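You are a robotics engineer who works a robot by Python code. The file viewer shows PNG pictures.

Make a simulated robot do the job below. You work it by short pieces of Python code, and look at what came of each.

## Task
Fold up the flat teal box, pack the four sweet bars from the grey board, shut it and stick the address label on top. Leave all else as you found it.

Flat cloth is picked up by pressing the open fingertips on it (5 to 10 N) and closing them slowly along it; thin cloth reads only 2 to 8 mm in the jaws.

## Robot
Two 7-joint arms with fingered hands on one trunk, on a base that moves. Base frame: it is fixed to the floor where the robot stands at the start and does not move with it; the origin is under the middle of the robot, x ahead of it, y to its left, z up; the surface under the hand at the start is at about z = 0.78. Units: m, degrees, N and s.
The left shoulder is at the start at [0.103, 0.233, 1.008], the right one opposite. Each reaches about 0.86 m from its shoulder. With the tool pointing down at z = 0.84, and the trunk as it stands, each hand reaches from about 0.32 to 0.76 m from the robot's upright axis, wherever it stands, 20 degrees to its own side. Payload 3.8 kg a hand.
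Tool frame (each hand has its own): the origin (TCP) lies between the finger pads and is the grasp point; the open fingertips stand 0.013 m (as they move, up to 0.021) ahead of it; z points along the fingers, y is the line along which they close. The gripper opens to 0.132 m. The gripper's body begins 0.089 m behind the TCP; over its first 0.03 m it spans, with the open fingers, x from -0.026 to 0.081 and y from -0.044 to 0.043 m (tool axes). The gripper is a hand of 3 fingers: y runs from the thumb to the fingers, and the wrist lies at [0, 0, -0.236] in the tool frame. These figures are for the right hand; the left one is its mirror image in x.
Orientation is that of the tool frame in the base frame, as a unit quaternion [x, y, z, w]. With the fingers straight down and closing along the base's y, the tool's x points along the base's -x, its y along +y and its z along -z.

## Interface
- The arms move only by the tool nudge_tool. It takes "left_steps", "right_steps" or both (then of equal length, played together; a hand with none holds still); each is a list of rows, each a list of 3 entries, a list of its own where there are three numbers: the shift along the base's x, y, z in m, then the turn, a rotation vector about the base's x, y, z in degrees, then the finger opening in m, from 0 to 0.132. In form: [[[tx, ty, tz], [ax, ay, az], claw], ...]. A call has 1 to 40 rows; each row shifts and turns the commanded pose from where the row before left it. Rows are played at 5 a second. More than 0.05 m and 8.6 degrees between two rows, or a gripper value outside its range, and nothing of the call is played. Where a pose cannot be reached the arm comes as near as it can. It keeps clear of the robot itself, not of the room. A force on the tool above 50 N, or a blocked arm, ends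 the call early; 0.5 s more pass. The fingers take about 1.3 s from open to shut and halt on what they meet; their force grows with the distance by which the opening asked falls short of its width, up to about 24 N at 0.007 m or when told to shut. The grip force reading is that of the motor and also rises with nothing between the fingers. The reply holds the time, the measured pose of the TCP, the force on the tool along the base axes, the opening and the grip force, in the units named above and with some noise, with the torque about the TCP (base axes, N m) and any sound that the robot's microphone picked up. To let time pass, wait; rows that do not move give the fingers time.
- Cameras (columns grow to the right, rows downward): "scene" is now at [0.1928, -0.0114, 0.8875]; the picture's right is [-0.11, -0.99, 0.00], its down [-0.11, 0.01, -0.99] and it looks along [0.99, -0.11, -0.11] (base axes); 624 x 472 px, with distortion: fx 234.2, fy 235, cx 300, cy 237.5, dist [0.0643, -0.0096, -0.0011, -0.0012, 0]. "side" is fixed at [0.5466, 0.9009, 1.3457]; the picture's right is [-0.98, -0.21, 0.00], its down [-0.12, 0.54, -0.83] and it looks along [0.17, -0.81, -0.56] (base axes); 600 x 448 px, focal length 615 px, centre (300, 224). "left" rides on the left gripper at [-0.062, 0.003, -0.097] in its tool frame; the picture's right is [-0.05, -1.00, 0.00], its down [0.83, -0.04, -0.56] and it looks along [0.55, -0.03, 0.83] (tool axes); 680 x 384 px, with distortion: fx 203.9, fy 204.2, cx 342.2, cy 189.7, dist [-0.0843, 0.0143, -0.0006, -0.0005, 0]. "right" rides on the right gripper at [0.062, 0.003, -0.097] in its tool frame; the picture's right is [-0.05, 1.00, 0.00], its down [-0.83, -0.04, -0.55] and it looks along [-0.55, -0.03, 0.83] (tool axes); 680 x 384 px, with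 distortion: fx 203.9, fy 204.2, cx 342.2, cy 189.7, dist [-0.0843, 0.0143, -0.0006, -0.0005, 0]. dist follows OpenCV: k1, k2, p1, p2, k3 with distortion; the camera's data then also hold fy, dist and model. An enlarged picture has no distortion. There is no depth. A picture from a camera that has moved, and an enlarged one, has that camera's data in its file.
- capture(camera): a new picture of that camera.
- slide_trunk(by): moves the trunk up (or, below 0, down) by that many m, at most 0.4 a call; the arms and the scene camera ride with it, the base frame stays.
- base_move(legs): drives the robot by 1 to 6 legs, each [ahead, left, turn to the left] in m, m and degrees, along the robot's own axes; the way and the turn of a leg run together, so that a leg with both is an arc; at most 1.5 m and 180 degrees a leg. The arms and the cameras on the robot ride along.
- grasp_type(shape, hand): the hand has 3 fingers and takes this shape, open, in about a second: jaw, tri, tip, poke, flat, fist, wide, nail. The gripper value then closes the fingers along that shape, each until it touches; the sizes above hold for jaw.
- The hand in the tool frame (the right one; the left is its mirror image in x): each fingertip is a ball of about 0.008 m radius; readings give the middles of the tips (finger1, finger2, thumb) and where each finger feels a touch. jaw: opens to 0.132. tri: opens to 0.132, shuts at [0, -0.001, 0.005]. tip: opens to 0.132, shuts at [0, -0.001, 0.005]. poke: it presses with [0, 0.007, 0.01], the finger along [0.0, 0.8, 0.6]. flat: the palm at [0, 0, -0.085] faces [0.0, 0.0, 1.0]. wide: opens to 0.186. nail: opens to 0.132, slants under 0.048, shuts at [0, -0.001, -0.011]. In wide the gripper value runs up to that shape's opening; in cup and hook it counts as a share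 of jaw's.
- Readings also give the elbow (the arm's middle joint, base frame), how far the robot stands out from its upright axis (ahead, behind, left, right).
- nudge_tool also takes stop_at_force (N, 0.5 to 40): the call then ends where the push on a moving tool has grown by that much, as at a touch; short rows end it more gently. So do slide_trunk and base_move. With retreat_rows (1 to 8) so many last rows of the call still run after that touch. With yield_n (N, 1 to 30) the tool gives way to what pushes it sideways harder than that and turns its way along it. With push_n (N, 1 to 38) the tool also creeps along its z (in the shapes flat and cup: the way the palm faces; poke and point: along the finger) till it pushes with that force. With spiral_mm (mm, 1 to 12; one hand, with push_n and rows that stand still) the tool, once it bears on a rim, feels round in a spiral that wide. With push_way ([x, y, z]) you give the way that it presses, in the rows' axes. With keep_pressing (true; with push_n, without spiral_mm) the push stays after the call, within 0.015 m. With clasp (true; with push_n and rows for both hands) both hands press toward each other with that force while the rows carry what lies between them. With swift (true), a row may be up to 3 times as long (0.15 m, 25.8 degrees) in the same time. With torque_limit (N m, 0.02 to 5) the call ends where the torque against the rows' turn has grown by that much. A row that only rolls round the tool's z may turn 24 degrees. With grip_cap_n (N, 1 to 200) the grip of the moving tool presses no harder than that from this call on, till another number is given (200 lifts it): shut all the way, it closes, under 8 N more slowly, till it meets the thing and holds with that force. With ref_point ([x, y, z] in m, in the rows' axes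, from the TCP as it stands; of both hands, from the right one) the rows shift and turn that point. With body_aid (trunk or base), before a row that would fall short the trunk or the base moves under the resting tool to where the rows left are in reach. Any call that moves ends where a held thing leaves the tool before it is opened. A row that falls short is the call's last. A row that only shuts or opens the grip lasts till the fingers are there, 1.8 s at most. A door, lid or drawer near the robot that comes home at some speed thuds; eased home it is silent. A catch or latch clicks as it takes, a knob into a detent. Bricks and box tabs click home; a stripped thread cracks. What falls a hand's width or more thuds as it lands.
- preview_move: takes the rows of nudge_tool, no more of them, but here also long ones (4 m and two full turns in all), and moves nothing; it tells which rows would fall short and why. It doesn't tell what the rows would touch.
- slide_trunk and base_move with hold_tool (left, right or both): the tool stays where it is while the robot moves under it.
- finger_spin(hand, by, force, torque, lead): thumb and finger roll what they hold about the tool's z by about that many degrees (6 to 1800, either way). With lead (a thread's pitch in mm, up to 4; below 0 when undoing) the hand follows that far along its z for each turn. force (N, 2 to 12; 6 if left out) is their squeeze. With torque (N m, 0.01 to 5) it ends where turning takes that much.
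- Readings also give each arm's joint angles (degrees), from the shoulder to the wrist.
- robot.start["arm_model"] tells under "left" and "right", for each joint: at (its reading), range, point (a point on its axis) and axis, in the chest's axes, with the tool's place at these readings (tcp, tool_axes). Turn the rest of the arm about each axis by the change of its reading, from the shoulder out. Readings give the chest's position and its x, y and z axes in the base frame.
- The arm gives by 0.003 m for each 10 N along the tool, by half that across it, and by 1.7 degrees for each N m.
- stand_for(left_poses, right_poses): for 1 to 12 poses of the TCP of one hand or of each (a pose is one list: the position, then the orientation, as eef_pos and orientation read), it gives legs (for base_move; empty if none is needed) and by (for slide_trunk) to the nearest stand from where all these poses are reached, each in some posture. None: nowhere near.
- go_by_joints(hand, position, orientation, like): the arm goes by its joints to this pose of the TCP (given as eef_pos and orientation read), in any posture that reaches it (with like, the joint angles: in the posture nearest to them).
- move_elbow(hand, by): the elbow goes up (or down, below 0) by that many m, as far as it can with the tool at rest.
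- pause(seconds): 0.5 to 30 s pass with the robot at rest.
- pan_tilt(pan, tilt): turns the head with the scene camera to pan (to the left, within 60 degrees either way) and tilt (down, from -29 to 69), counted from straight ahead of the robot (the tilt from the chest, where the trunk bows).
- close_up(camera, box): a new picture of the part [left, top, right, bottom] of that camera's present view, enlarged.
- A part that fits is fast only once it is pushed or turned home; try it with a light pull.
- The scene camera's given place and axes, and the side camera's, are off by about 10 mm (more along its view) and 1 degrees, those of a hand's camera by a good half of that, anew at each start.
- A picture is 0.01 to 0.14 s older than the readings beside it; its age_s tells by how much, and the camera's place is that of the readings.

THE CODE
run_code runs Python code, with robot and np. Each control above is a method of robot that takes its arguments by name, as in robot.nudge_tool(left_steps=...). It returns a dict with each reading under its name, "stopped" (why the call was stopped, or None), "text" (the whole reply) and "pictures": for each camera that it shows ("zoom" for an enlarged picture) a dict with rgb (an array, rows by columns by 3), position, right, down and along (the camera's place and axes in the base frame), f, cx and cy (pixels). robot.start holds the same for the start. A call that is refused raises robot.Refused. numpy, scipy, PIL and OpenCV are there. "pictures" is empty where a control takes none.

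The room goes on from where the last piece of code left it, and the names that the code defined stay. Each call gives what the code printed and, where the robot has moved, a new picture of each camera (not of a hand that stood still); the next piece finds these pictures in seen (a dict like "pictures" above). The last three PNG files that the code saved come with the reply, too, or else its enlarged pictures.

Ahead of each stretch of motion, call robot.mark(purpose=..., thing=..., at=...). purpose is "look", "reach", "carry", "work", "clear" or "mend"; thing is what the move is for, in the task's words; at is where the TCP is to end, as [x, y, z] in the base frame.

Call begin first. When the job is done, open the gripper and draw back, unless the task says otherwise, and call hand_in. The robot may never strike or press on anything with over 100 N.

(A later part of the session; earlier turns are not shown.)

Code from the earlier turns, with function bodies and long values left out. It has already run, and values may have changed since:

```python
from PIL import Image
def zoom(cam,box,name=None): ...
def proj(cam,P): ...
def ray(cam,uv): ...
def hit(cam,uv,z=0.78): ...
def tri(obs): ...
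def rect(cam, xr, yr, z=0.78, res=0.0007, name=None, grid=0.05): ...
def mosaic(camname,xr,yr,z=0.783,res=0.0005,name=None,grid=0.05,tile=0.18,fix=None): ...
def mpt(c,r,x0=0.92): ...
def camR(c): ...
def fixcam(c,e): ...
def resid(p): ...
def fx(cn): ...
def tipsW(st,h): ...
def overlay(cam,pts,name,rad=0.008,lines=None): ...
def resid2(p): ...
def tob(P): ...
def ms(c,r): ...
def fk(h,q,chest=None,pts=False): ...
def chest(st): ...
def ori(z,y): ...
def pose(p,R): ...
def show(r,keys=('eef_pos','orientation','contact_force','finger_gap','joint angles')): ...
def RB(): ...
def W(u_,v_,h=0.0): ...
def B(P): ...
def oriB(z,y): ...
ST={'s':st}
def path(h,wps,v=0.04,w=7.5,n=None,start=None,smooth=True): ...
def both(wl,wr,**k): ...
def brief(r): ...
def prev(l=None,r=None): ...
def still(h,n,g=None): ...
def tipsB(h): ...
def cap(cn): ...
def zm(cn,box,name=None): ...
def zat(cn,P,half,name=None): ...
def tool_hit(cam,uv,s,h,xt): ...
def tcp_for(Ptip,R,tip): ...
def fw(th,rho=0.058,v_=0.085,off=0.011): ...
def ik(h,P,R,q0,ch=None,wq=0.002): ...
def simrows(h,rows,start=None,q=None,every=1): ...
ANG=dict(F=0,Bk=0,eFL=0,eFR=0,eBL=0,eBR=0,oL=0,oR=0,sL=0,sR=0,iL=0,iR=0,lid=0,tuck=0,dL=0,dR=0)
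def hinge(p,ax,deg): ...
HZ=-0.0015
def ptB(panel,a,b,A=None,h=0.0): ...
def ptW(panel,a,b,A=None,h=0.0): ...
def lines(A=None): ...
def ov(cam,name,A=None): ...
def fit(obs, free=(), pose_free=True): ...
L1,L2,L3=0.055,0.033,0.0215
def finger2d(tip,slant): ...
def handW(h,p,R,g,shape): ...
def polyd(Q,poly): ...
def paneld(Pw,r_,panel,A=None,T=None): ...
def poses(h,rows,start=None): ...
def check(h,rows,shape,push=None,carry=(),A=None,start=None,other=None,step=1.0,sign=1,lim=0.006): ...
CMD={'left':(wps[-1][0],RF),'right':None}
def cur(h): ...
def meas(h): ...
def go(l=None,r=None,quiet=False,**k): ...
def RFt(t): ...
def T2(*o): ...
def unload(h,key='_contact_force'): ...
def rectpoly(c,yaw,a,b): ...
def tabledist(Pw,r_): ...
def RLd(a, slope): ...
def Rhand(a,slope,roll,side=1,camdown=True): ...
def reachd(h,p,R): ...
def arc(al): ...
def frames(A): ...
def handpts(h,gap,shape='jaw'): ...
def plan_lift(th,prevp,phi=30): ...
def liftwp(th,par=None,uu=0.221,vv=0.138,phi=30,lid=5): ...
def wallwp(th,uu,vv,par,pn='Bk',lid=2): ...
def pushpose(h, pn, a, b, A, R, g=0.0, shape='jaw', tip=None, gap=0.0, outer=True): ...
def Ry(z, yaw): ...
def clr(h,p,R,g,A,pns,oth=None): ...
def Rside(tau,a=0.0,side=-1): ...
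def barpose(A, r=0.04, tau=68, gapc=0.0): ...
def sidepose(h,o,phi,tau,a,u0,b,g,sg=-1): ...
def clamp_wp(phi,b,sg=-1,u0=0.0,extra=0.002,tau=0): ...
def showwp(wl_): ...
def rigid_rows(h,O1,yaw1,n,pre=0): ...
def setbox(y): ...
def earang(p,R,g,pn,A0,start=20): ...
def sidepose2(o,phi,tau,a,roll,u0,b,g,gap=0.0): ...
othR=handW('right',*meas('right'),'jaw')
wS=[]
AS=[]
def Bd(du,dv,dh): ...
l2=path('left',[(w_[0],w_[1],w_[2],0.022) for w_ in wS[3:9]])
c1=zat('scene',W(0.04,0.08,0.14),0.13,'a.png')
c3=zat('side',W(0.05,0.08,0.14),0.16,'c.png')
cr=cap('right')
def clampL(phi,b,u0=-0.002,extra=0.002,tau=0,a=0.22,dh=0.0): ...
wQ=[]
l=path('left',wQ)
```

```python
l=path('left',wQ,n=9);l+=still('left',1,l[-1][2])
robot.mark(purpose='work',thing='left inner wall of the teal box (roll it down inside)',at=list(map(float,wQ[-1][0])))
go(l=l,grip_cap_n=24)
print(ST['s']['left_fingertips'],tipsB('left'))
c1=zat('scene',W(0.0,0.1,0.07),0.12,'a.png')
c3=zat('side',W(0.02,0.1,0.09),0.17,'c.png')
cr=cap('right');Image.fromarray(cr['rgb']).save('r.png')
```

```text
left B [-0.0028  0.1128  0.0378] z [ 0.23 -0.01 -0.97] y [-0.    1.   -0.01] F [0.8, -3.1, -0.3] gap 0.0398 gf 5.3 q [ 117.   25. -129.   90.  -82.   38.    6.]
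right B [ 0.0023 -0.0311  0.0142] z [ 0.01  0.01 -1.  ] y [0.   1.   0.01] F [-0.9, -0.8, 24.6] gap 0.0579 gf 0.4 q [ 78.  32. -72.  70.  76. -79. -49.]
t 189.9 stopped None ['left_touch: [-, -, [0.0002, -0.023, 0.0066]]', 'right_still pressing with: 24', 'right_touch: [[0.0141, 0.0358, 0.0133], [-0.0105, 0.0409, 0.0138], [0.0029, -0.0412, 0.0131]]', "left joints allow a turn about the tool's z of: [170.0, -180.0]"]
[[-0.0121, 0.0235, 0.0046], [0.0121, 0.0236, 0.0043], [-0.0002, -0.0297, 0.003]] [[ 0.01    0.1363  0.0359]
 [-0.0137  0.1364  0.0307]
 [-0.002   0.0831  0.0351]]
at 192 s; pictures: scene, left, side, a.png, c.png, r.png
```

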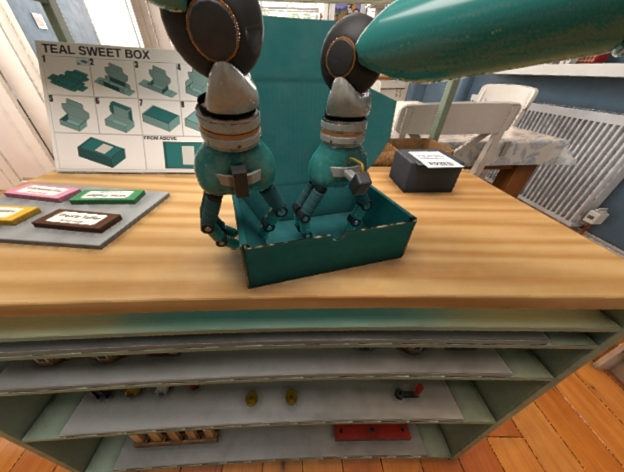

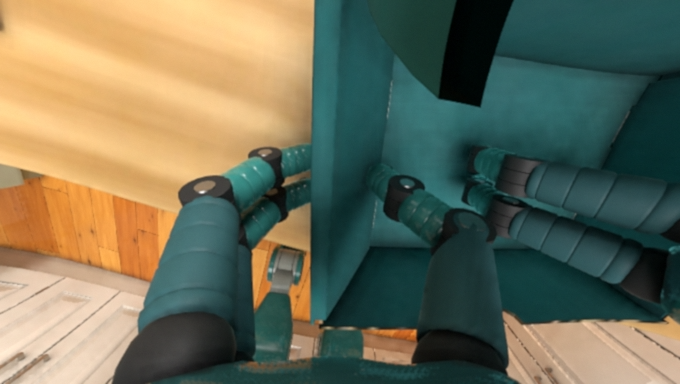

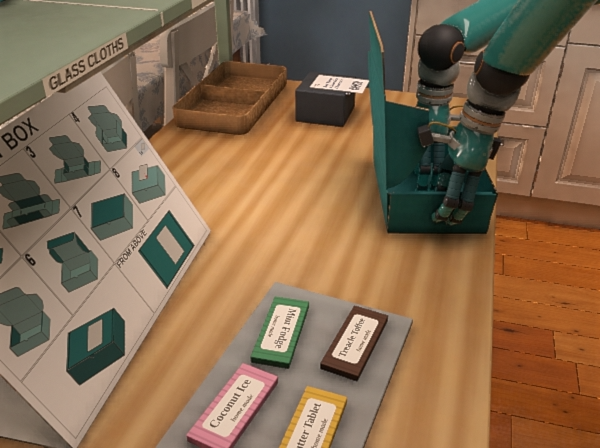

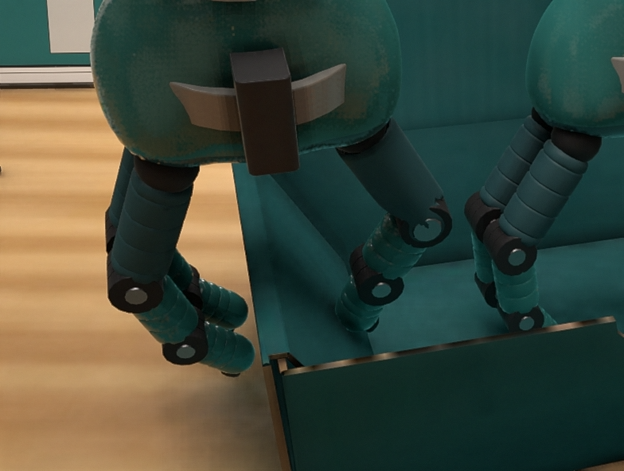

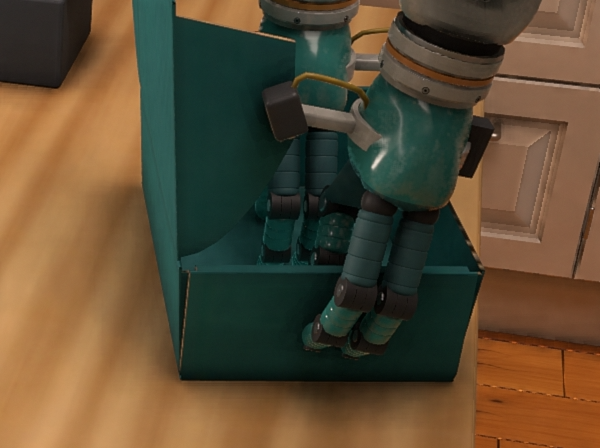

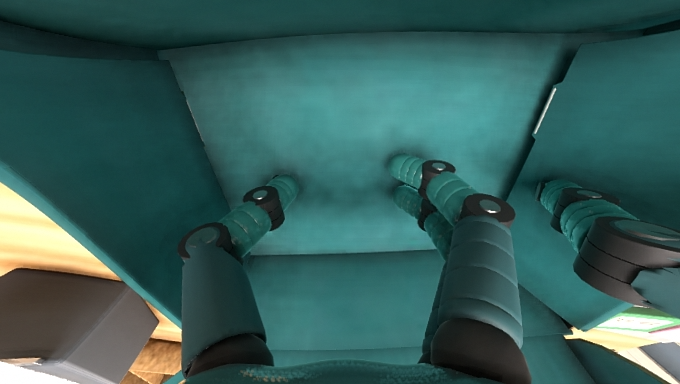

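```python
def cw(v_,h_,tau,g,u0=-0.002,a=0.22):
    R=Rside(tau,a,1);return (tcp_for(W(u0,v_,h_),R,[0,0,0.005]),R,g)
w3=[cw(0.1155,0.034,4,0.015),cw(0.1175,0.0355,8,0.006),cw(0.119,0.0365,11,0.0)]
l=path('left',w3,n=5);l+=still('left',3,0.0)
robot.mark(purpose='work',thing='left inner wall of the teal box (press it out against the ears)',at=list(map(float,w3[-1][0])))
go(l=l,grip_cap_n=24)
print(ST['s']['left_fingertips'],tipsB('left'))
cr=cap('right');Image.fromarray(cr['rgb']).save('r.png')
z1=zat('right',W(-0.0,0.11,0.02),0.09,'a.png')
```

```text
left B [-0.0015  0.1184  0.042 ] z [ 0.22 -0.19 -0.96] y [ 0.    0.98 -0.19] F [0.4, -3.2, 0.7] gap 0.0178 gf 17.4 q [ 114.   34. -126.   97.  -95.   31.   13.]
right B [ 0.0024 -0.031   0.0142] z [ 0.01  0.01 -1.  ] y [0.   1.   0.01] F [-1.0, -0.1, 25.0] gap 0.0579 gf 0.6 q [ 78.  32. -72.  70.  76. -79. -49.]
t 193.7 stopped None ['left_mean force: [1.13, -3.32, 0.05]', 'left_touch: [[-0.0117, 0.0059, 0.0055], [0.0122, 0.0067, 0.0052], [-0.0004, -0.0131, 0.0045]]', 'right_mean force: [-1.17, -0.53, 24.65]', 'right_still pressing with: 24', 'right_touch: [[0.0121, 0.0364, 0.0139], [-0.0101, 0.0409, 0.0139], [0.0031, -0.0417, 0.0137]]', "left joints allow a turn about the tool's z of: [180.0, -160.0]"]
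[[-0.0107, 0.0106, 0.0044], [0.0123, 0.0117, 0.0042], [-0.0006, -0.0191, 0.0039]] [[ 0.0099  0.1284  0.0381]
 [-0.0126  0.1286  0.0331]
 [-0.0002  0.0989  0.042 ]]
at 194 s; pictures: scene, left, side, r.png, a.png
```

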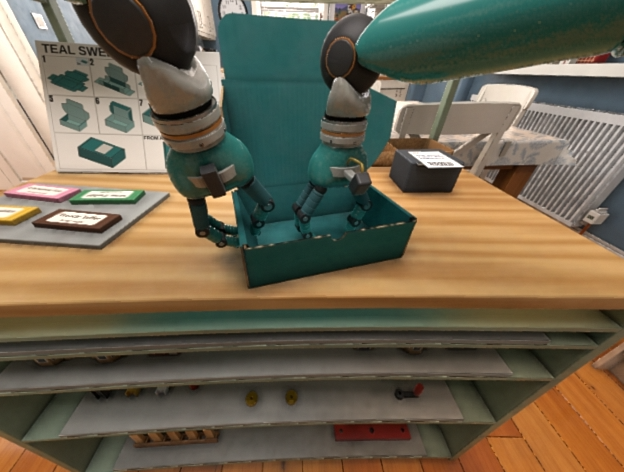

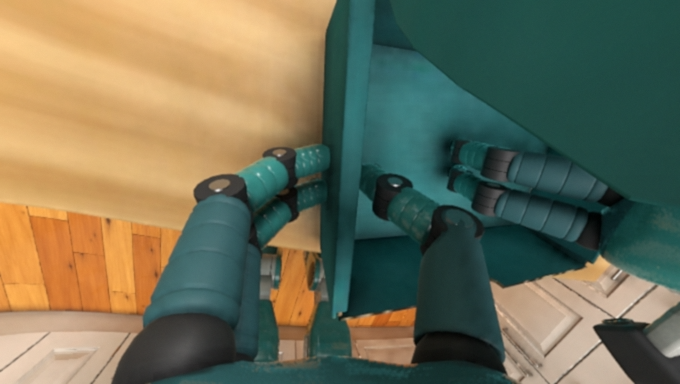

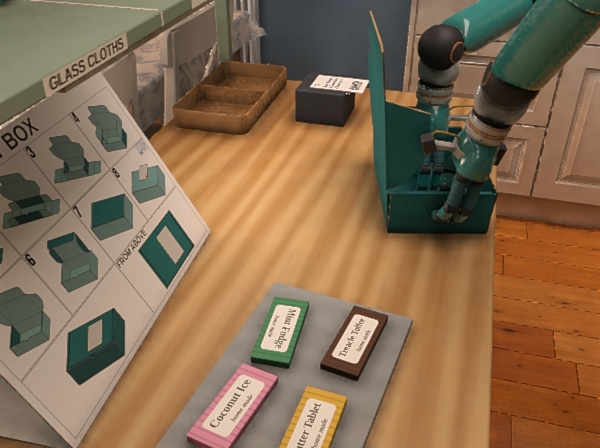

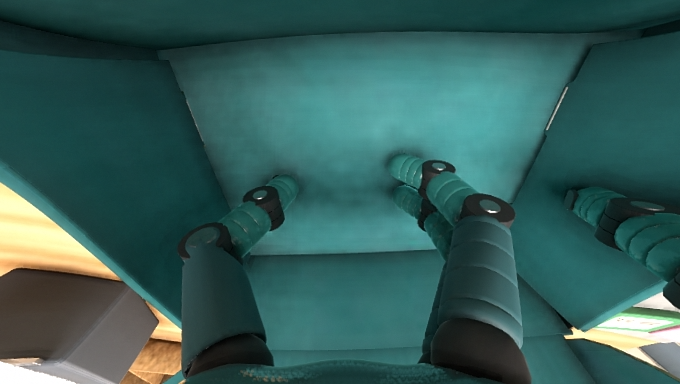

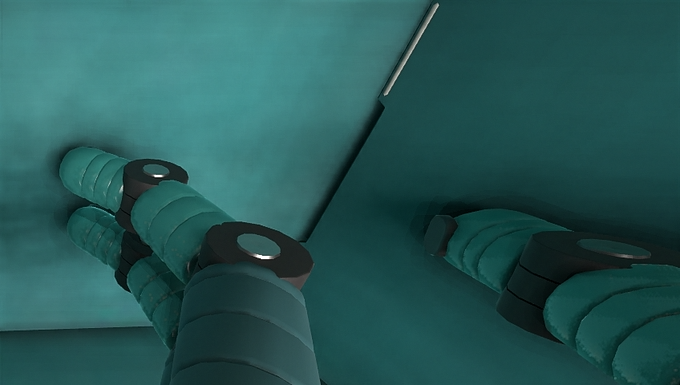

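```python
w3=[cw(0.1215,0.037,17,0.0),cw(0.1235,0.038,22,0.0)]
l=path('left',w3,n=4);l+=still('left',2,0.0)
robot.mark(purpose='work',thing='left inner wall of the teal box (ease the tabs over to their slots)',at=list(map(float,w3[-1][0])))
go(l=l,grip_cap_n=40)
print(ST['s']['left_fingertips'],tipsB('left'))
cr=cap('right');Image.fromarray(cr['rgb']).save('r.png')
z1=zat('right',W(-0.0,0.11,0.02),0.09,'a.png')
```

```text
left off target by [ 1.9 -2.  -1.2]
left B [-0.0012  0.1233  0.0413] z [ 0.21 -0.36 -0.91] y [ 0.    0.93 -0.37] F [3.0, -6.8, 0.3] gap 0.0162 gf 24.1 q [ 110.   42. -125.  102. -109.   22.   21.]
right B [ 0.0025 -0.0314  0.0132] z [ 0.01  0.01 -1.  ] y [-0.    1.    0.01] F [-2.1, 1.3, 23.2] gap 0.0583 gf 0.5 q [ 78.  32. -72.  70.  76. -79. -49.]
t 195.1 stopped None ['left_mean force: [2.77, -6.71, 0.07]', 'left_touch: [[-0.011, 0.0027, 0.005], [0.0121, 0.0054, 0.0044], [0.0, -0.0117, 0.0028]]', 'right_mean force: [-1.33, 1.2, 24.45]', 'right_still pressing with: 24', 'right_touch: [[0.0145, 0.0356, 0.013], [-0.0105, 0.042, 0.0143], [0.0025, -0.0405, 0.0133]]', "left joints allow a turn about the tool's z of: [260.0, -170.0]"]
[[-0.0116, 0.0077, 0.003], [0.0116, 0.0102, 0.0029], [0.0005, -0.018, 0.0036]] [[ 0.0108  0.1303  0.0381]
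 [-0.0119  0.1309  0.0326]
 [-0.001   0.1052  0.0446]]
at 196 s; pictures: scene, left, side, r.png, a.png
```

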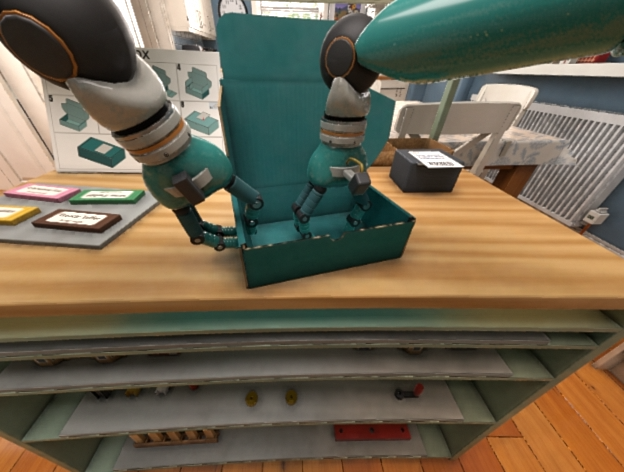

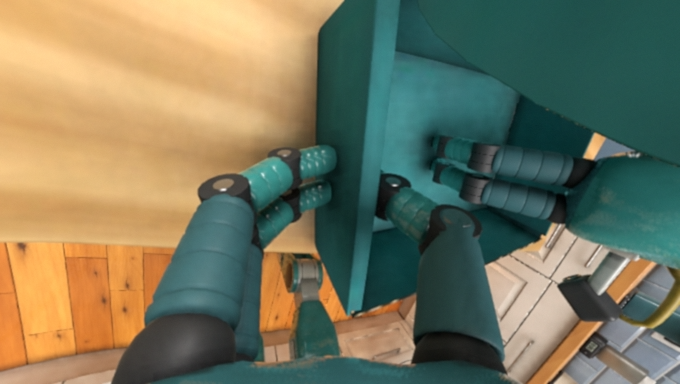

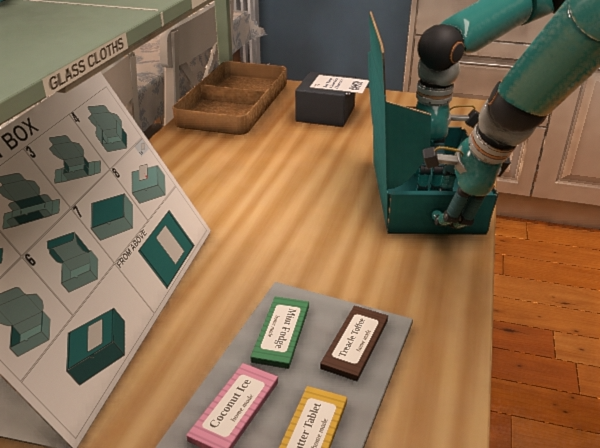

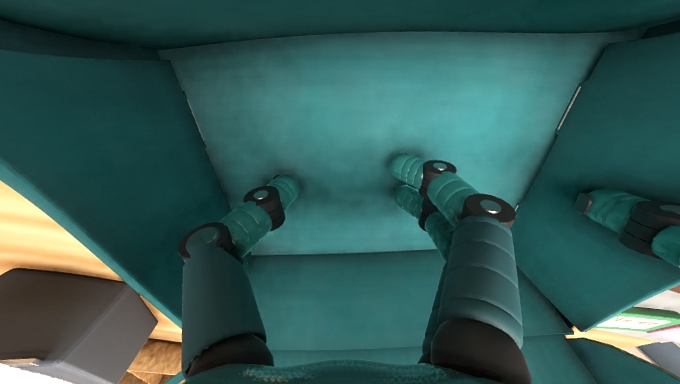

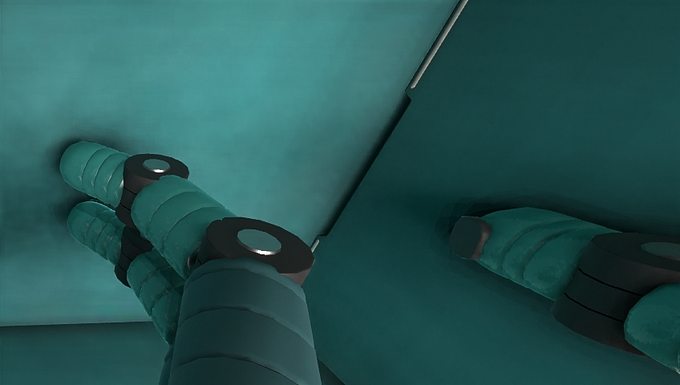

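```python
z1=zm('right',[520,60,640,160],'a.png')
z2=zm('right',[160,70,240,170],'b.png')
print(z1['rgb'].shape,z2['rgb'].shape)
cr=cap('right')
for uv in [(604,76),(611,78),(578,134),(572,133),(580,86),(559,128),(188,92),(206,145)]:
    print(uv,B(hit(cr,uv,0.783)).round(4),B(hit(cr,uv,0.786)).round(4))
c1=zat('scene',W(-0.07,0.118,0.06),0.03,'c.png')
```

```text
(385, 680, 3) (385, 680, 3)
(604, 76) [-0.0559  0.1157  0.    ] [-0.0562  0.112   0.003 ]
(611, 78) [-0.0547  0.1205  0.    ] [-0.0551  0.1167  0.003 ]
(578, 134) [-0.023   0.1209  0.    ] [-0.0241  0.117   0.003 ]
(572, 133) [-0.0237  0.1161  0.    ] [-0.0249  0.1123  0.003 ]
(580, 86) [-0.0512  0.1047  0.    ] [-0.0516  0.1012  0.003 ]
(559, 128) [-0.0272  0.1049  0.    ] [-0.0282  0.1014  0.003 ]
(188, 92) [-0.0571 -0.1127  0.    ] [-0.0574 -0.1105  0.003 ]
(206, 145) [-0.0266 -0.1147  0.    ] [-0.0276 -0.1125  0.003 ]
at 196 s; pictures: a.png, b.png, c.png
```

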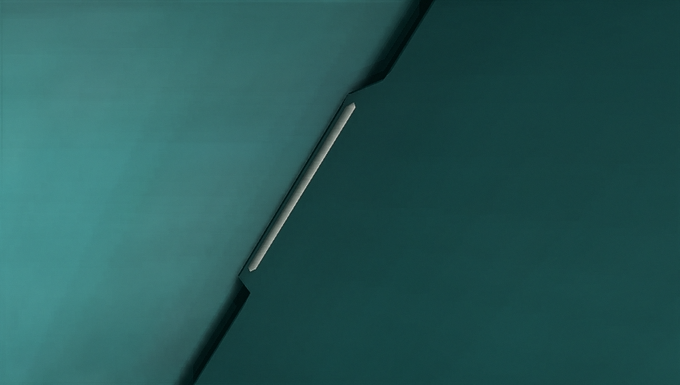

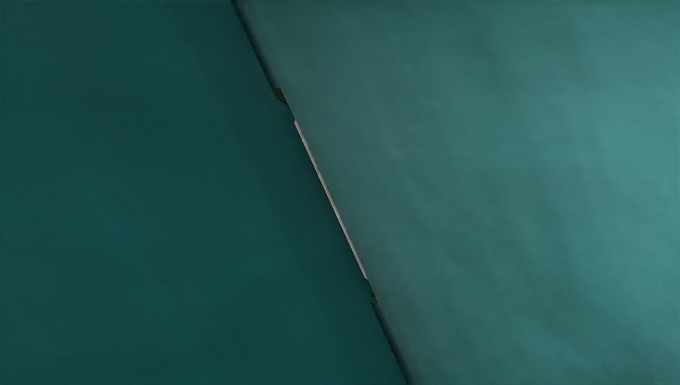

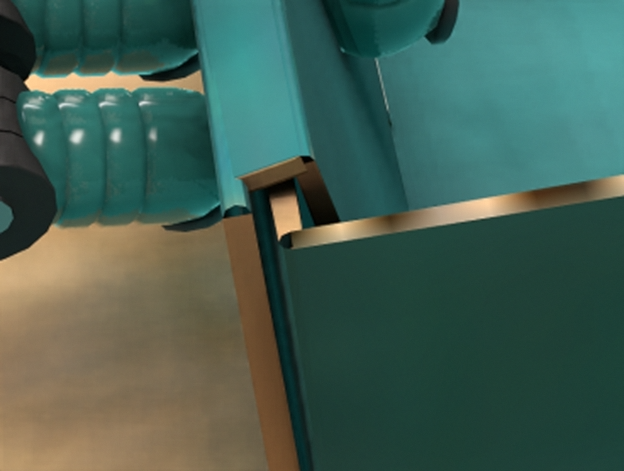

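```python
CMD['left']=None
w3=[cw(0.119,0.037,18,0.026)+(0.02,),cw(0.1165,0.026,7,0.032)+(0.015,),cw(0.1155,0.0155,-3,0.03)+(0.012,)]
l=path('left',w3);print(len(l))
A=dict(ANG,oL=90,sL=80,iL=90,eFL=90,eBL=90,lid=0)
for p,R,g in poses('left',l): print(B(p).round(3),round(g,3),clr('left',p,R,g,A,['oL','iL','sL','base','lid'],othR))
w4=[cw(0.116,0.0155,-2,0.008),cw(0.1175,0.016,3,0.0),cw(0.1195,0.017,9,0.0)]
l2=path('left',w4,start=poses('left',l)[-1],n=6);l2+=still('left',2,0.0)
robot.mark(purpose='mend',thing='left inner wall of the teal box (press it out lower down)',at=list(map(float,w4[-1][0])))
go(l=l+l2)
print(ST['s']['left_fingertips'],tipsB('left'))
z1=zm('right',[520,60,640,160],'a.png')
cr=cap('right');Image.fromarray(cr['rgb']).save('r.png')
```

```text
4
[-0.003  0.121  0.042] 0.022 {'oL': 4, 'iL': -1, 'sL': 5, 'base': 23, 'lid': 45, 'tab': 22, 'oth': 48, 'reach': 0.44}
[-0.003  0.118  0.037] 0.029 {'oL': 6, 'iL': 4, 'sL': 15, 'base': 21, 'lid': 34, 'tab': 19, 'oth': 35, 'reach': 0.452}
[-0.003  0.117  0.028] 0.031 {'oL': 7, 'iL': 4, 'sL': 26, 'base': 16, 'lid': 24, 'tab': 13, 'oth': 21, 'reach': 0.47}
[-0.003  0.115  0.02 ] 0.03 {'oL': 5, 'iL': 3, 'sL': 21, 'base': 5, 'lid': 20, 'tab': 8, 'oth': 13, 'reach': 0.49}
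left B [-0.0025  0.1221  0.0212] z [ 0.23 -0.15 -0.96] y [-0.    0.99 -0.16] F [0.0, -0.3, -2.4] gap 0.0145 gf 23.9 q [ 110.   33. -125.   96.  -98.   33.   15.]
right B [ 0.0026 -0.0315  0.0132] z [ 0.01  0.01 -1.  ] y [0.   1.   0.01] F [-0.9, 1.0, 24.2] gap 0.0584 gf 0.6 q [ 78.  32. -72.  70.  76. -79. -49.]
t 198.1 stopped None ['left_mean force: [-0.72, -0.23, -1.71]', 'left_touch: [[-0.0112, 0.0014, 0.0035], [0.0119, 0.0031, 0.004], [-0.0004, -0.007, 0.001]]', 'right_mean force: [-1.2, 0.58, 24.85]', 'right_still pressing with: 24', 'right_touch: [[0.0144, 0.0358, 0.014], [-0.01, 0.0411, 0.0144], [0.0022, -0.0412, 0.0129]]', "left joints allow a turn about the tool's z of: [190.0, -160.0]"]
[[-0.0116, 0.0077, 0.003], [0.0112, 0.0087, 0.0026], [0.0, -0.0127, 0.0016]] [[ 0.0095  0.1297  0.0197]
 [-0.0129  0.1298  0.0148]
 [-0.0021  0.1093  0.0217]]
at 198 s; pictures: scene, left, side, a.png, r.png
```

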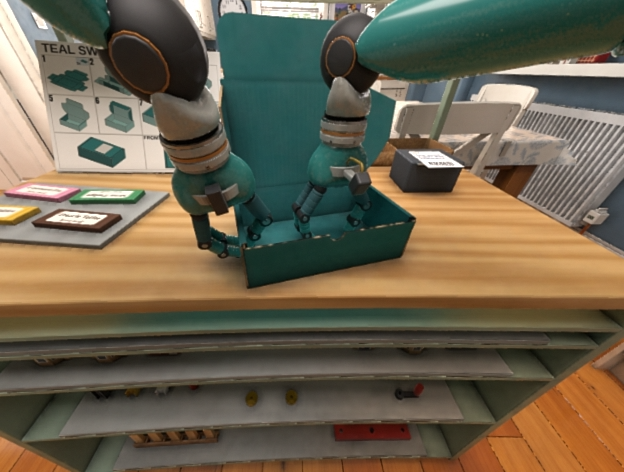

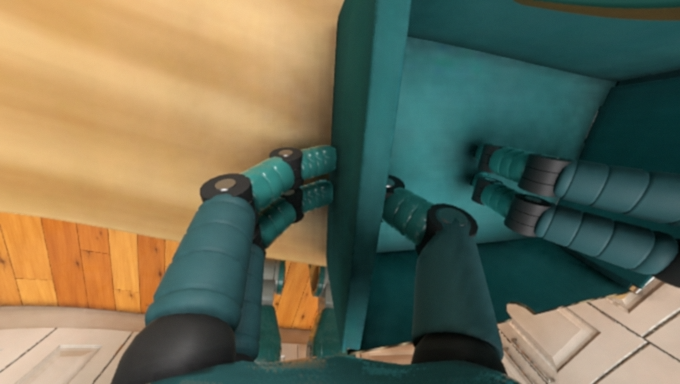

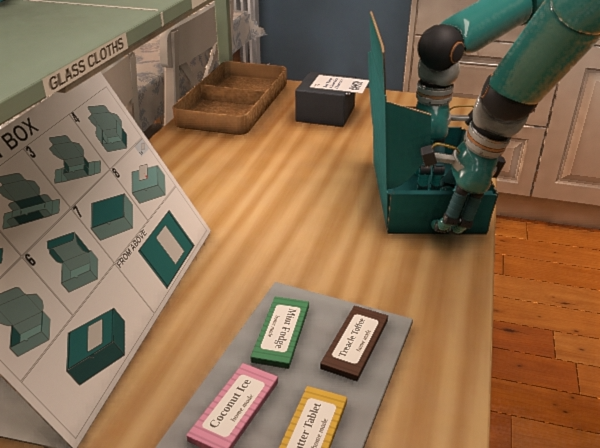

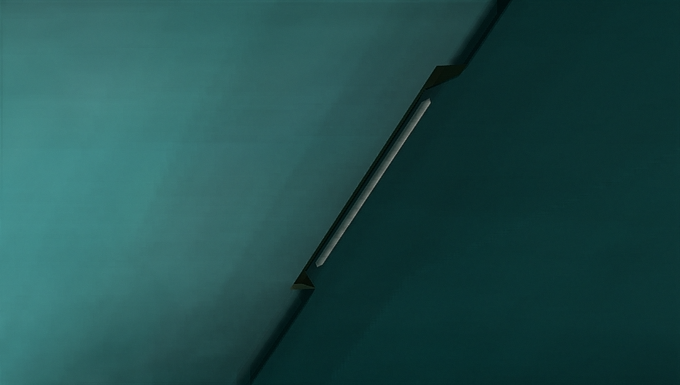

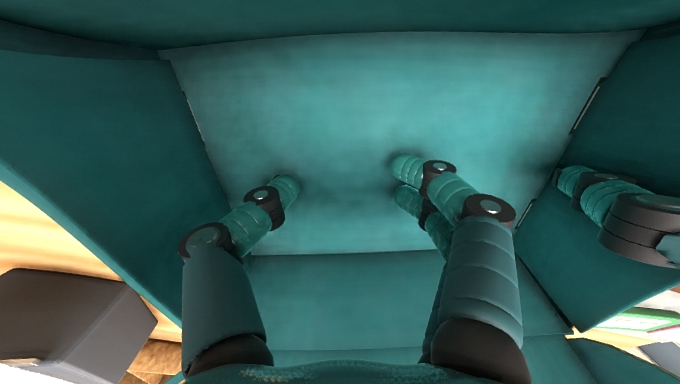

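```python
w3=[cw(0.1205,0.0155,2,0.0),cw(0.1205,0.0135,-6,0.0)]
l=path('left',w3,n=4);l+=still('left',1,0.0)
A=dict(ANG,oL=90,sL=85,iL=95,eFL=90,eBL=90,lid=0)
for p,R,g in poses('left',l): print(B(p).round(3),round(g,3),clr('left',p,R,0.01,A,['sL','base','lid'],othR))
robot.mark(purpose='work',thing='left inner wall of the teal box (press its tabs down into the slots)',at=list(map(float,w3[-1][0])))
go(l=l)
print(ST['s']['left_fingertips'],tipsB('left'))
z1=zm('right',[520,60,640,160],'a.png')
z2=zm('right',[470,170,590,270],'b.png')
```

```text
[-0.003  0.121  0.021] 0.0 {'sL': 18, 'base': 8, 'lid': 27, 'tab': 6, 'oth': 32, 'reach': 0.469}
[-0.003  0.121  0.02 ] 0.0 {'sL': 21, 'base': 7, 'lid': 23, 'tab': 6, 'oth': 29, 'reach': 0.477}
[-0.003  0.12   0.019] 0.0 {'sL': 22, 'base': 5, 'lid': 21, 'tab': 6, 'oth': 27, 'reach': 0.486}
[-0.003  0.12   0.018] 0.0 {'sL': 18, 'base': 3, 'lid': 20, 'tab': 6, 'oth': 24, 'reach': 0.496}
[-0.003  0.12   0.018] 0.0 {'sL': 18, 'base': 3, 'lid': 20, 'tab': 6, 'oth': 24, 'reach': 0.496}
left B [-0.0022  0.1213  0.0209] z [ 0.23  0.09 -0.97] y [-0.    1.    0.09] F [-1.6, -3.3, -0.1] gap 0.0144 gf 24.3 q [ 112.   24. -125.   87.  -85.   48.    5.]
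right B [ 0.0026 -0.0315  0.0132] z [ 0.01  0.01 -1.  ] y [0.   1.   0.01] F [-0.4, 0.9, 24.8] gap 0.0584 gf 0.2 q [ 78.  32. -72.  70.  76. -79. -49.]
t 199.3 stopped None ['left_touch: [[-0.0124, 0.0024, 0.0033], [0.0113, 0.0031, 0.0024], [0.0002, -0.0076, 0.0019]]', 'right_still pressing with: 24', 'right_touch: [[0.014, 0.0351, 0.0142], [-0.0097, 0.0417, 0.0141], [0.0032, -0.0401, 0.0131]]', "left joints allow a turn about the tool's z of: [170.0, -180.0]"]
[[-0.0116, 0.0077, 0.003], [0.012, 0.0084, 0.0032], [0.0003, -0.0116, 0.001]] [[ 0.0097  0.129   0.0213]
 [-0.0132  0.1302  0.0158]
 [-0.0023  0.1098  0.0188]]
at 199 s; pictures: scene, left, side, a.png, b.png
```

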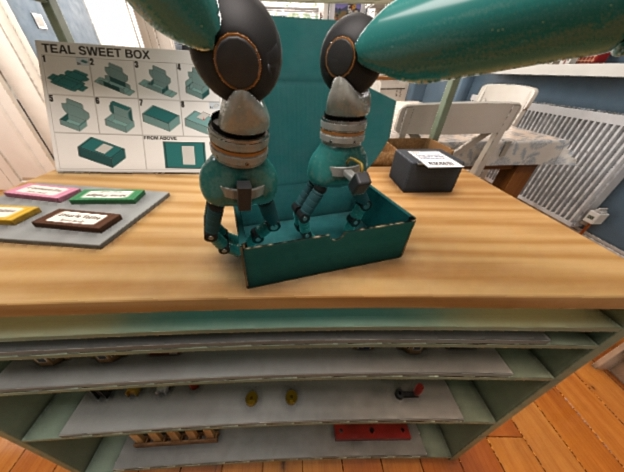

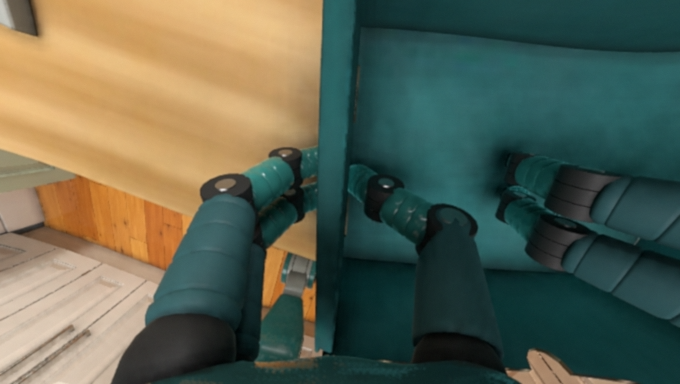

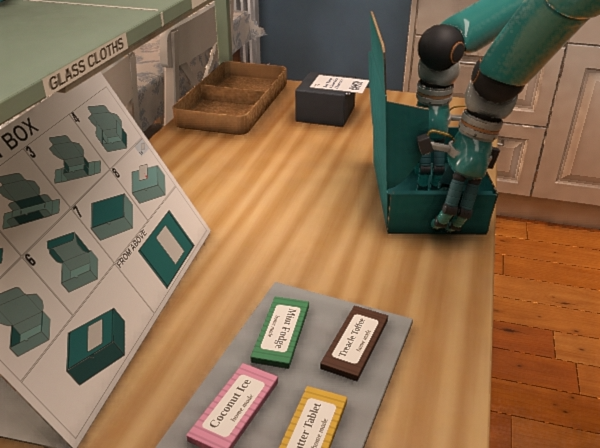

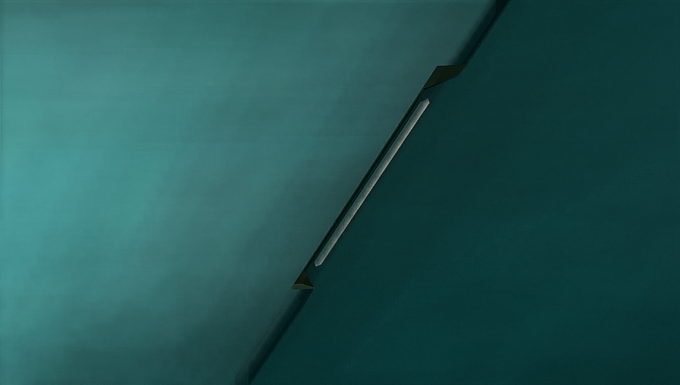

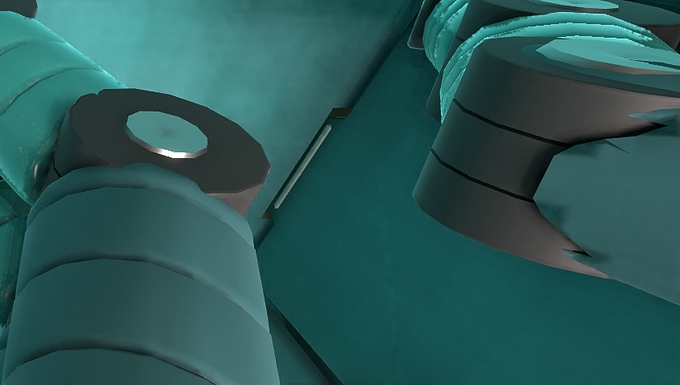

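```python
w3=[cw(0.12,0.0105,-6,0.0)]
l=still('left',2,0.0)+path('left',w3,n=3)+still('left',1,0.0)
robot.mark(purpose='work',thing='left inner wall of the teal box (press its tabs down into the slots)',at=list(map(float,w3[-1][0])))
go(l=l,grip_cap_n=7)
print(ST['s']['left_fingertips'],tipsB('left'))
z1=zm('right',[520,60,640,160],'a.png')
z2=zm('right',[470,170,590,270],'b.png')
```

```text
left off target by [0.7 2.5 5.6]
left B [-0.0024  0.122   0.021 ] z [ 0.23  0.09 -0.97] y [-0.   1.   0.1] F [-2.4, -0.3, 5.3] gap 0.0119 gf 7.3 q [ 112.   23. -125.   86.  -85.   48.    5.]
right B [ 0.0026 -0.0315  0.0132] z [ 0.01  0.01 -1.  ] y [0.   1.   0.01] F [0.4, 1.0, 25.3] gap 0.0584 gf 1.0 q [ 78.  32. -72.  70.  76. -79. -49.]
t 200.9 stopped None ['left_touch: [[-0.0116, 0.0024, 0.0033], [0.0106, 0.0028, 0.0031], [0.0002, -0.0073, 0.0038]]', 'right_still pressing with: 24', 'right_touch: [[0.0138, 0.0365, 0.0137], [-0.0093, 0.042, 0.0136], [0.0033, -0.0392, 0.0126]]', "left joints allow a turn about the tool's z of: [170.0, -180.0]", 'heard: click, click']
[[-0.0112, 0.0092, 0.0047], [0.0118, 0.0076, 0.0032], [0.0, -0.0137, 0.0034]] [[ 0.0096  0.1314  0.0199]
 [-0.0132  0.1302  0.016 ]
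 [-0.0016  0.1087  0.0164]]
at 201 s; pictures: scene, side, a.png, b.png
```

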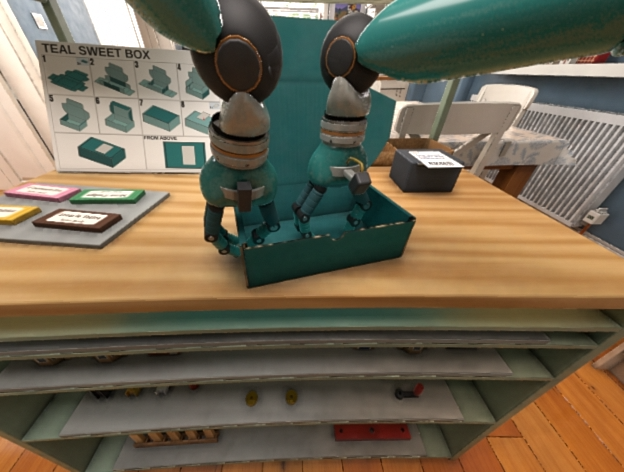

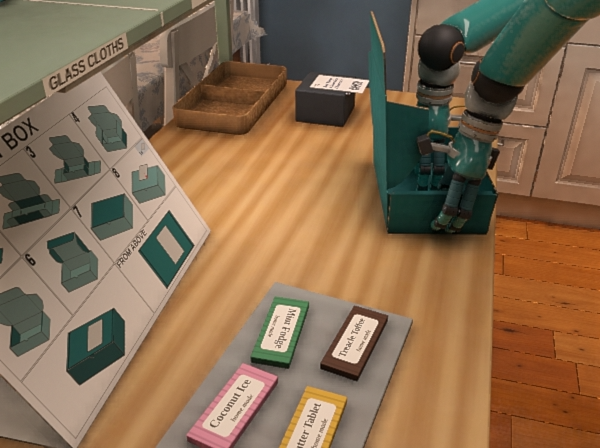

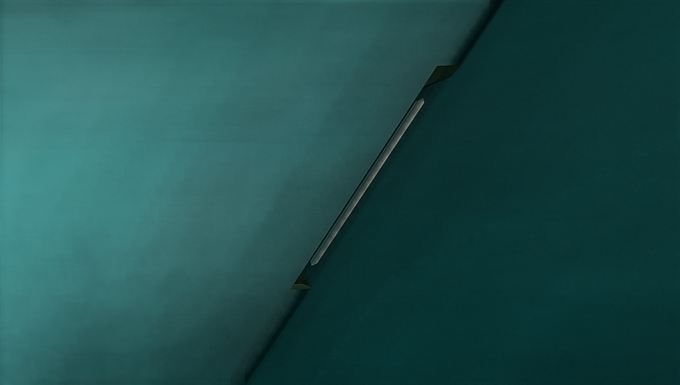

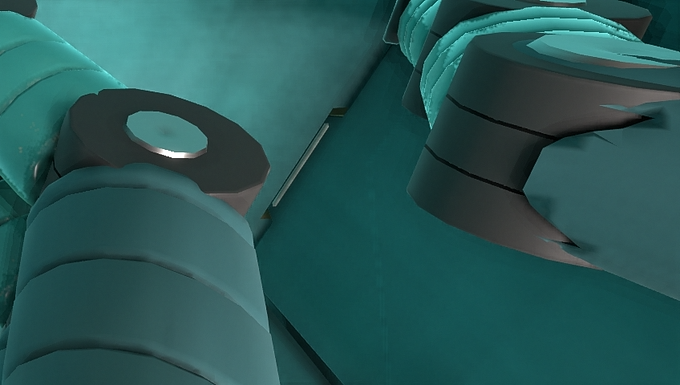

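```python
def thit(h,cam,uv,x):
    p,R,g=meas(h);o=R.inv().apply(cam['position']-p);d=R.inv().apply(ray(cam,uv));return (o+d*(x-o[0])/d[0])
cl=cap('left');cr=cap('right')
print('R .058',[thit('right',cr,uv,x).round(4) for uv,x in [((200,240),0.011),((258,194),0.009),((491,206),0.023),((438,166),0.021)]])
for g_,L_ in [(0.0144,[(452,215),(384,184),(224,186),(285,154)]),(0.04,[(467,224),(405,183),(204,188),(264,153)]),(0.082,[(495,233),(443,187),(164,195),(217,155)]),(0.094,[(497,233),(449,186),(162,196),(209,155)]),(0.13,[(485,226),(470,189),(164,194),(192,158)])]:
    print(g_,[thit('left',cl,uv,x).round(4)[1:] for uv,x in zip(L_,[-0.011,-0.009,-0.023,-0.021])],[np.round(x,4) for x in finger2d((g_/2+0.008,0.005),0)[1:3]])
print(L1,L2,L3,HZ)
ca=zat('scene',W(0.04,0.08,0.14),0.13,'x.png');cb=zat('side',W(0.05,0.08,0.14),0.16,'y.png')
P,e=tri([(ca,(352,57)),(cb,(240,100))]);print(B(P),e)
print([ln for ln in robot.start['text'].split('\n') if 'stands' in ln or 'chest' in ln or 'trunk' in ln])
c1=zat('scene',W(0.08,0.0,0.18),0.2,'a.png');ov(c1,'a.png',dict(ANG,lid=-3,dL=120,oL=90,sL=85,iL=95))
c3=zat('side',W(0.06,0.0,0.16),0.24,'c.png');ov(c3,'c.png',dict(ANG,lid=-3,dL=120,oL=90,sL=85,iL=95))
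```

```text
R .058 [array([ 0.011 , -0.0582, -0.0488]), array([ 0.009 , -0.046 , -0.0141]), array([ 0.023 ,  0.0537, -0.0487]), array([ 0.021 ,  0.0483, -0.0136])]
0.0144 [array([-0.0472, -0.0373]), array([-0.0238, -0.0126]), array([ 0.0384, -0.0411]), array([ 0.0249, -0.009 ])] [array([ 0.0405, -0.0377]), array([ 0.0152, -0.0165])]
0.04 [array([-0.0511, -0.0425]), array([-0.035 , -0.0107]), array([ 0.0445, -0.0428]), array([ 0.035 , -0.0088])] [array([ 0.0508, -0.0403]), array([ 0.028 , -0.0165])]
0.082 [array([-0.0602, -0.0472]), array([-0.0546, -0.0129]), array([ 0.0553, -0.0477]), array([ 0.0559, -0.0129])] [array([ 0.0628, -0.0465]), array([ 0.049 , -0.0165])]
0.094 [array([-0.061 , -0.0472]), array([-0.0585, -0.0116]), array([ 0.0556, -0.0483]), array([ 0.0596, -0.0132])] [array([ 0.065, -0.048]), array([ 0.055 , -0.0165])]
0.13 [array([-0.0583, -0.0434]), array([-0.0693, -0.0136]), array([ 0.0557, -0.0472]), array([ 0.0656, -0.0169])] [array([ 0.066 , -0.0487]), array([ 0.073 , -0.0165])]
0.055 0.033 0.0215 -0.0015
[0.0841 0.0508 0.1987] [0.0007655983040705188, 0.0007655983040701986]
['trunk travel left (down, up): [-0.3, 0.182]', 'stands out: [0.509, 0.289, 0.458, 0.567]', 'chest position: [0.0551, 0.0002, 1.0015]', 'chest axes: [[0.8433, 0.0, -0.5375], [0.0, 1.0, 0.0], [0.5375, 0.0, 0.8433]]']
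at 201 s; pictures: y.png, a.png, c.png
```

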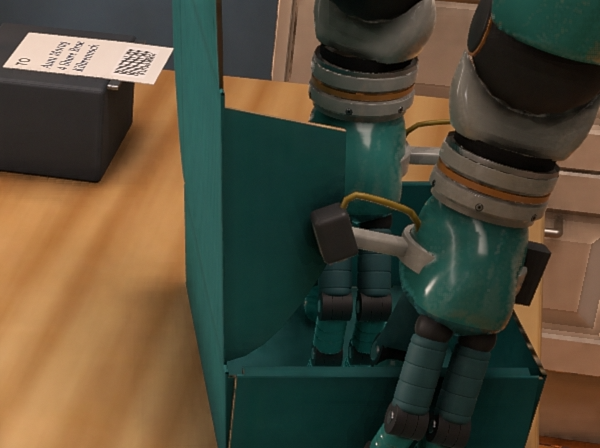

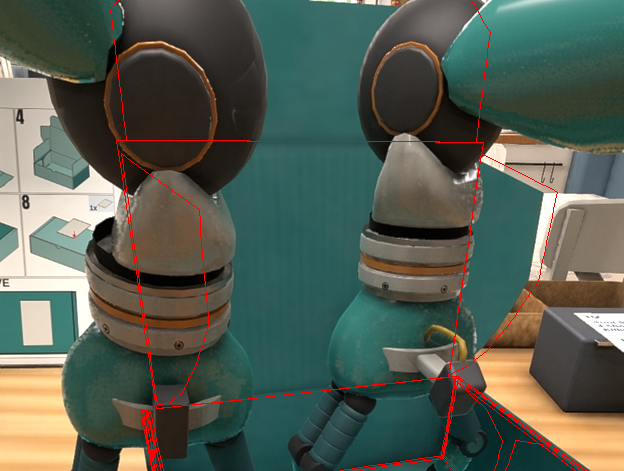

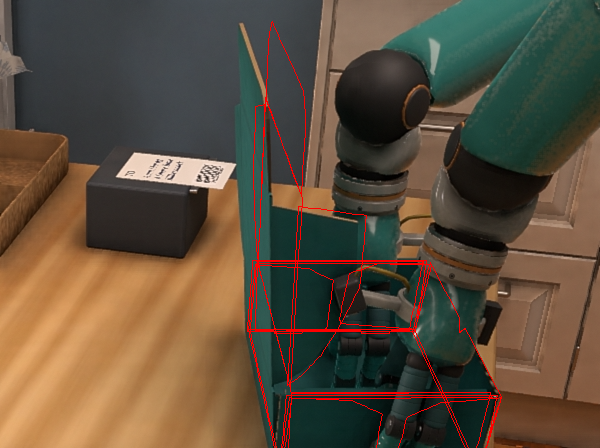

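```python
_handpts_old=handpts
GT_=np.array([0,0.014,0.04,0.058,0.082,0.094,0.132])
def handpts(h,gap,shape='jaw'):
    X,r_,n=_handpts_old(h,gap,shape)
    if shape!='jaw': return X,r_,n
    X=X.copy();r_=r_.copy()
    pip=np.array([np.interp(gap,GT_,[0.039,0.043,0.050,0.056,0.059,0.060,0.059]),np.interp(gap,GT_,[-0.038,-0.039,-0.043,-0.047,-0.0475,-0.048,-0.046])])
    dip=np.array([np.interp(gap,GT_,[0.018,0.0245,0.036,0.046,0.055,0.059,0.069]),np.interp(gap,GT_,[-0.0105,-0.011,-0.012,-0.0135,-0.014,-0.0145,-0.016])])
    tp=np.array([gap/2+0.008,0.005]);b=np.array([0.032,-0.092]);i=0
    for x,s in((0.012,1),(-0.012,1),(0,-1)):
        for (p,q,r0,r1) in((b,pip,0.011,0.0115),(pip,dip,0.0105,0.0095),(dip,tp,0.009,0.008)):
            for t in np.linspace(0,1,6): y,z=p+(q-p)*t;X[i]=(x,s*y,z);r_[i]=r0+(r1-r0)*t;i+=1
    return X,r_,n
ANG.update(oL=90,sL=85,iL=95,eFL=90,eBL=90,lid=-8,dL=110,Bk=89)
obs=[(c3,(269,205),'lid',0.3066,0.112),(c3,(267,106),'tuck',0.367,0.1),(c3,(365,215),'dL',0.278,0.176),(c1,(557,193),'dR',0.278,-0.176),(c1,(484,153),'lid',0.3004,-0.112),(c1,(537,282),'dR',0.2205,-0.176),(c3,(243,24),'tuck',0.3747,-0.09),(c3,(278,393),'oL',0.08,0.1957,-0.003)]
fit(obs,free=['lid','dL','dR','tuck'],pose_free=False)
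cs=cap('side');ov(c1,'a.png');ov(c3,'c.png');ov(cap('scene'),'b.png')
```

```text
O [ 0.5256 -0.0595] yaw 12.16 {'lid': -6.0, 'dL': 102.7, 'dR': 12.3, 'tuck': -1.7} res mm [ 7.4  2.9  3.3  2.5 10.2  2.5  1.6  7.3]
at 201 s; pictures: a.png, c.png, b.png
```

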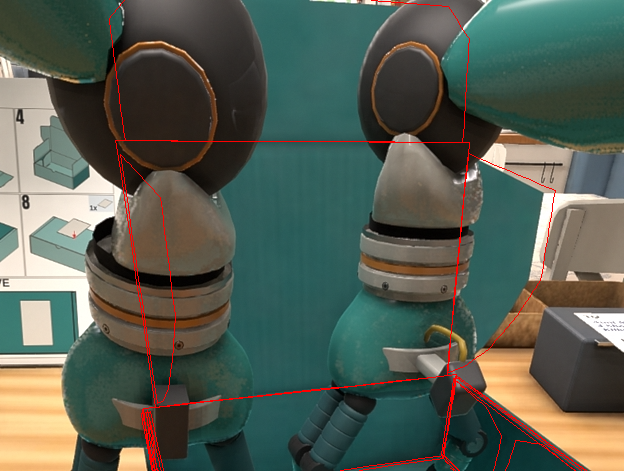

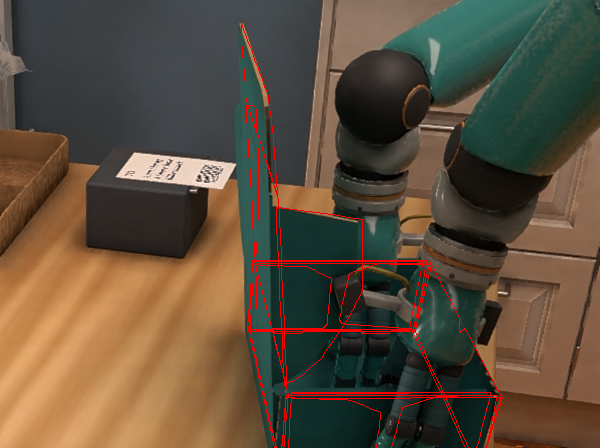

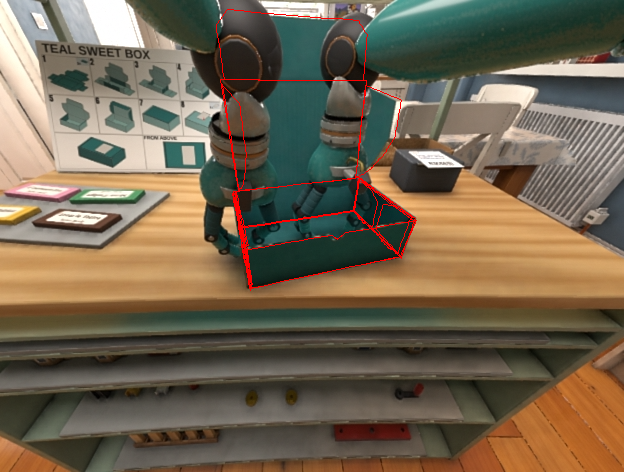

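```python
c1=zat('scene',W(0.05,-0.13,0.12),0.16,'a.png')
c2=zat('scene',W(-0.06,0.0,0.04),0.17,'b.png')
c3=zat('side',W(0.03,0.1,0.13),0.22,'c.png')
```

```text
at 201 s; pictures: a.png, b.png, c.png
```

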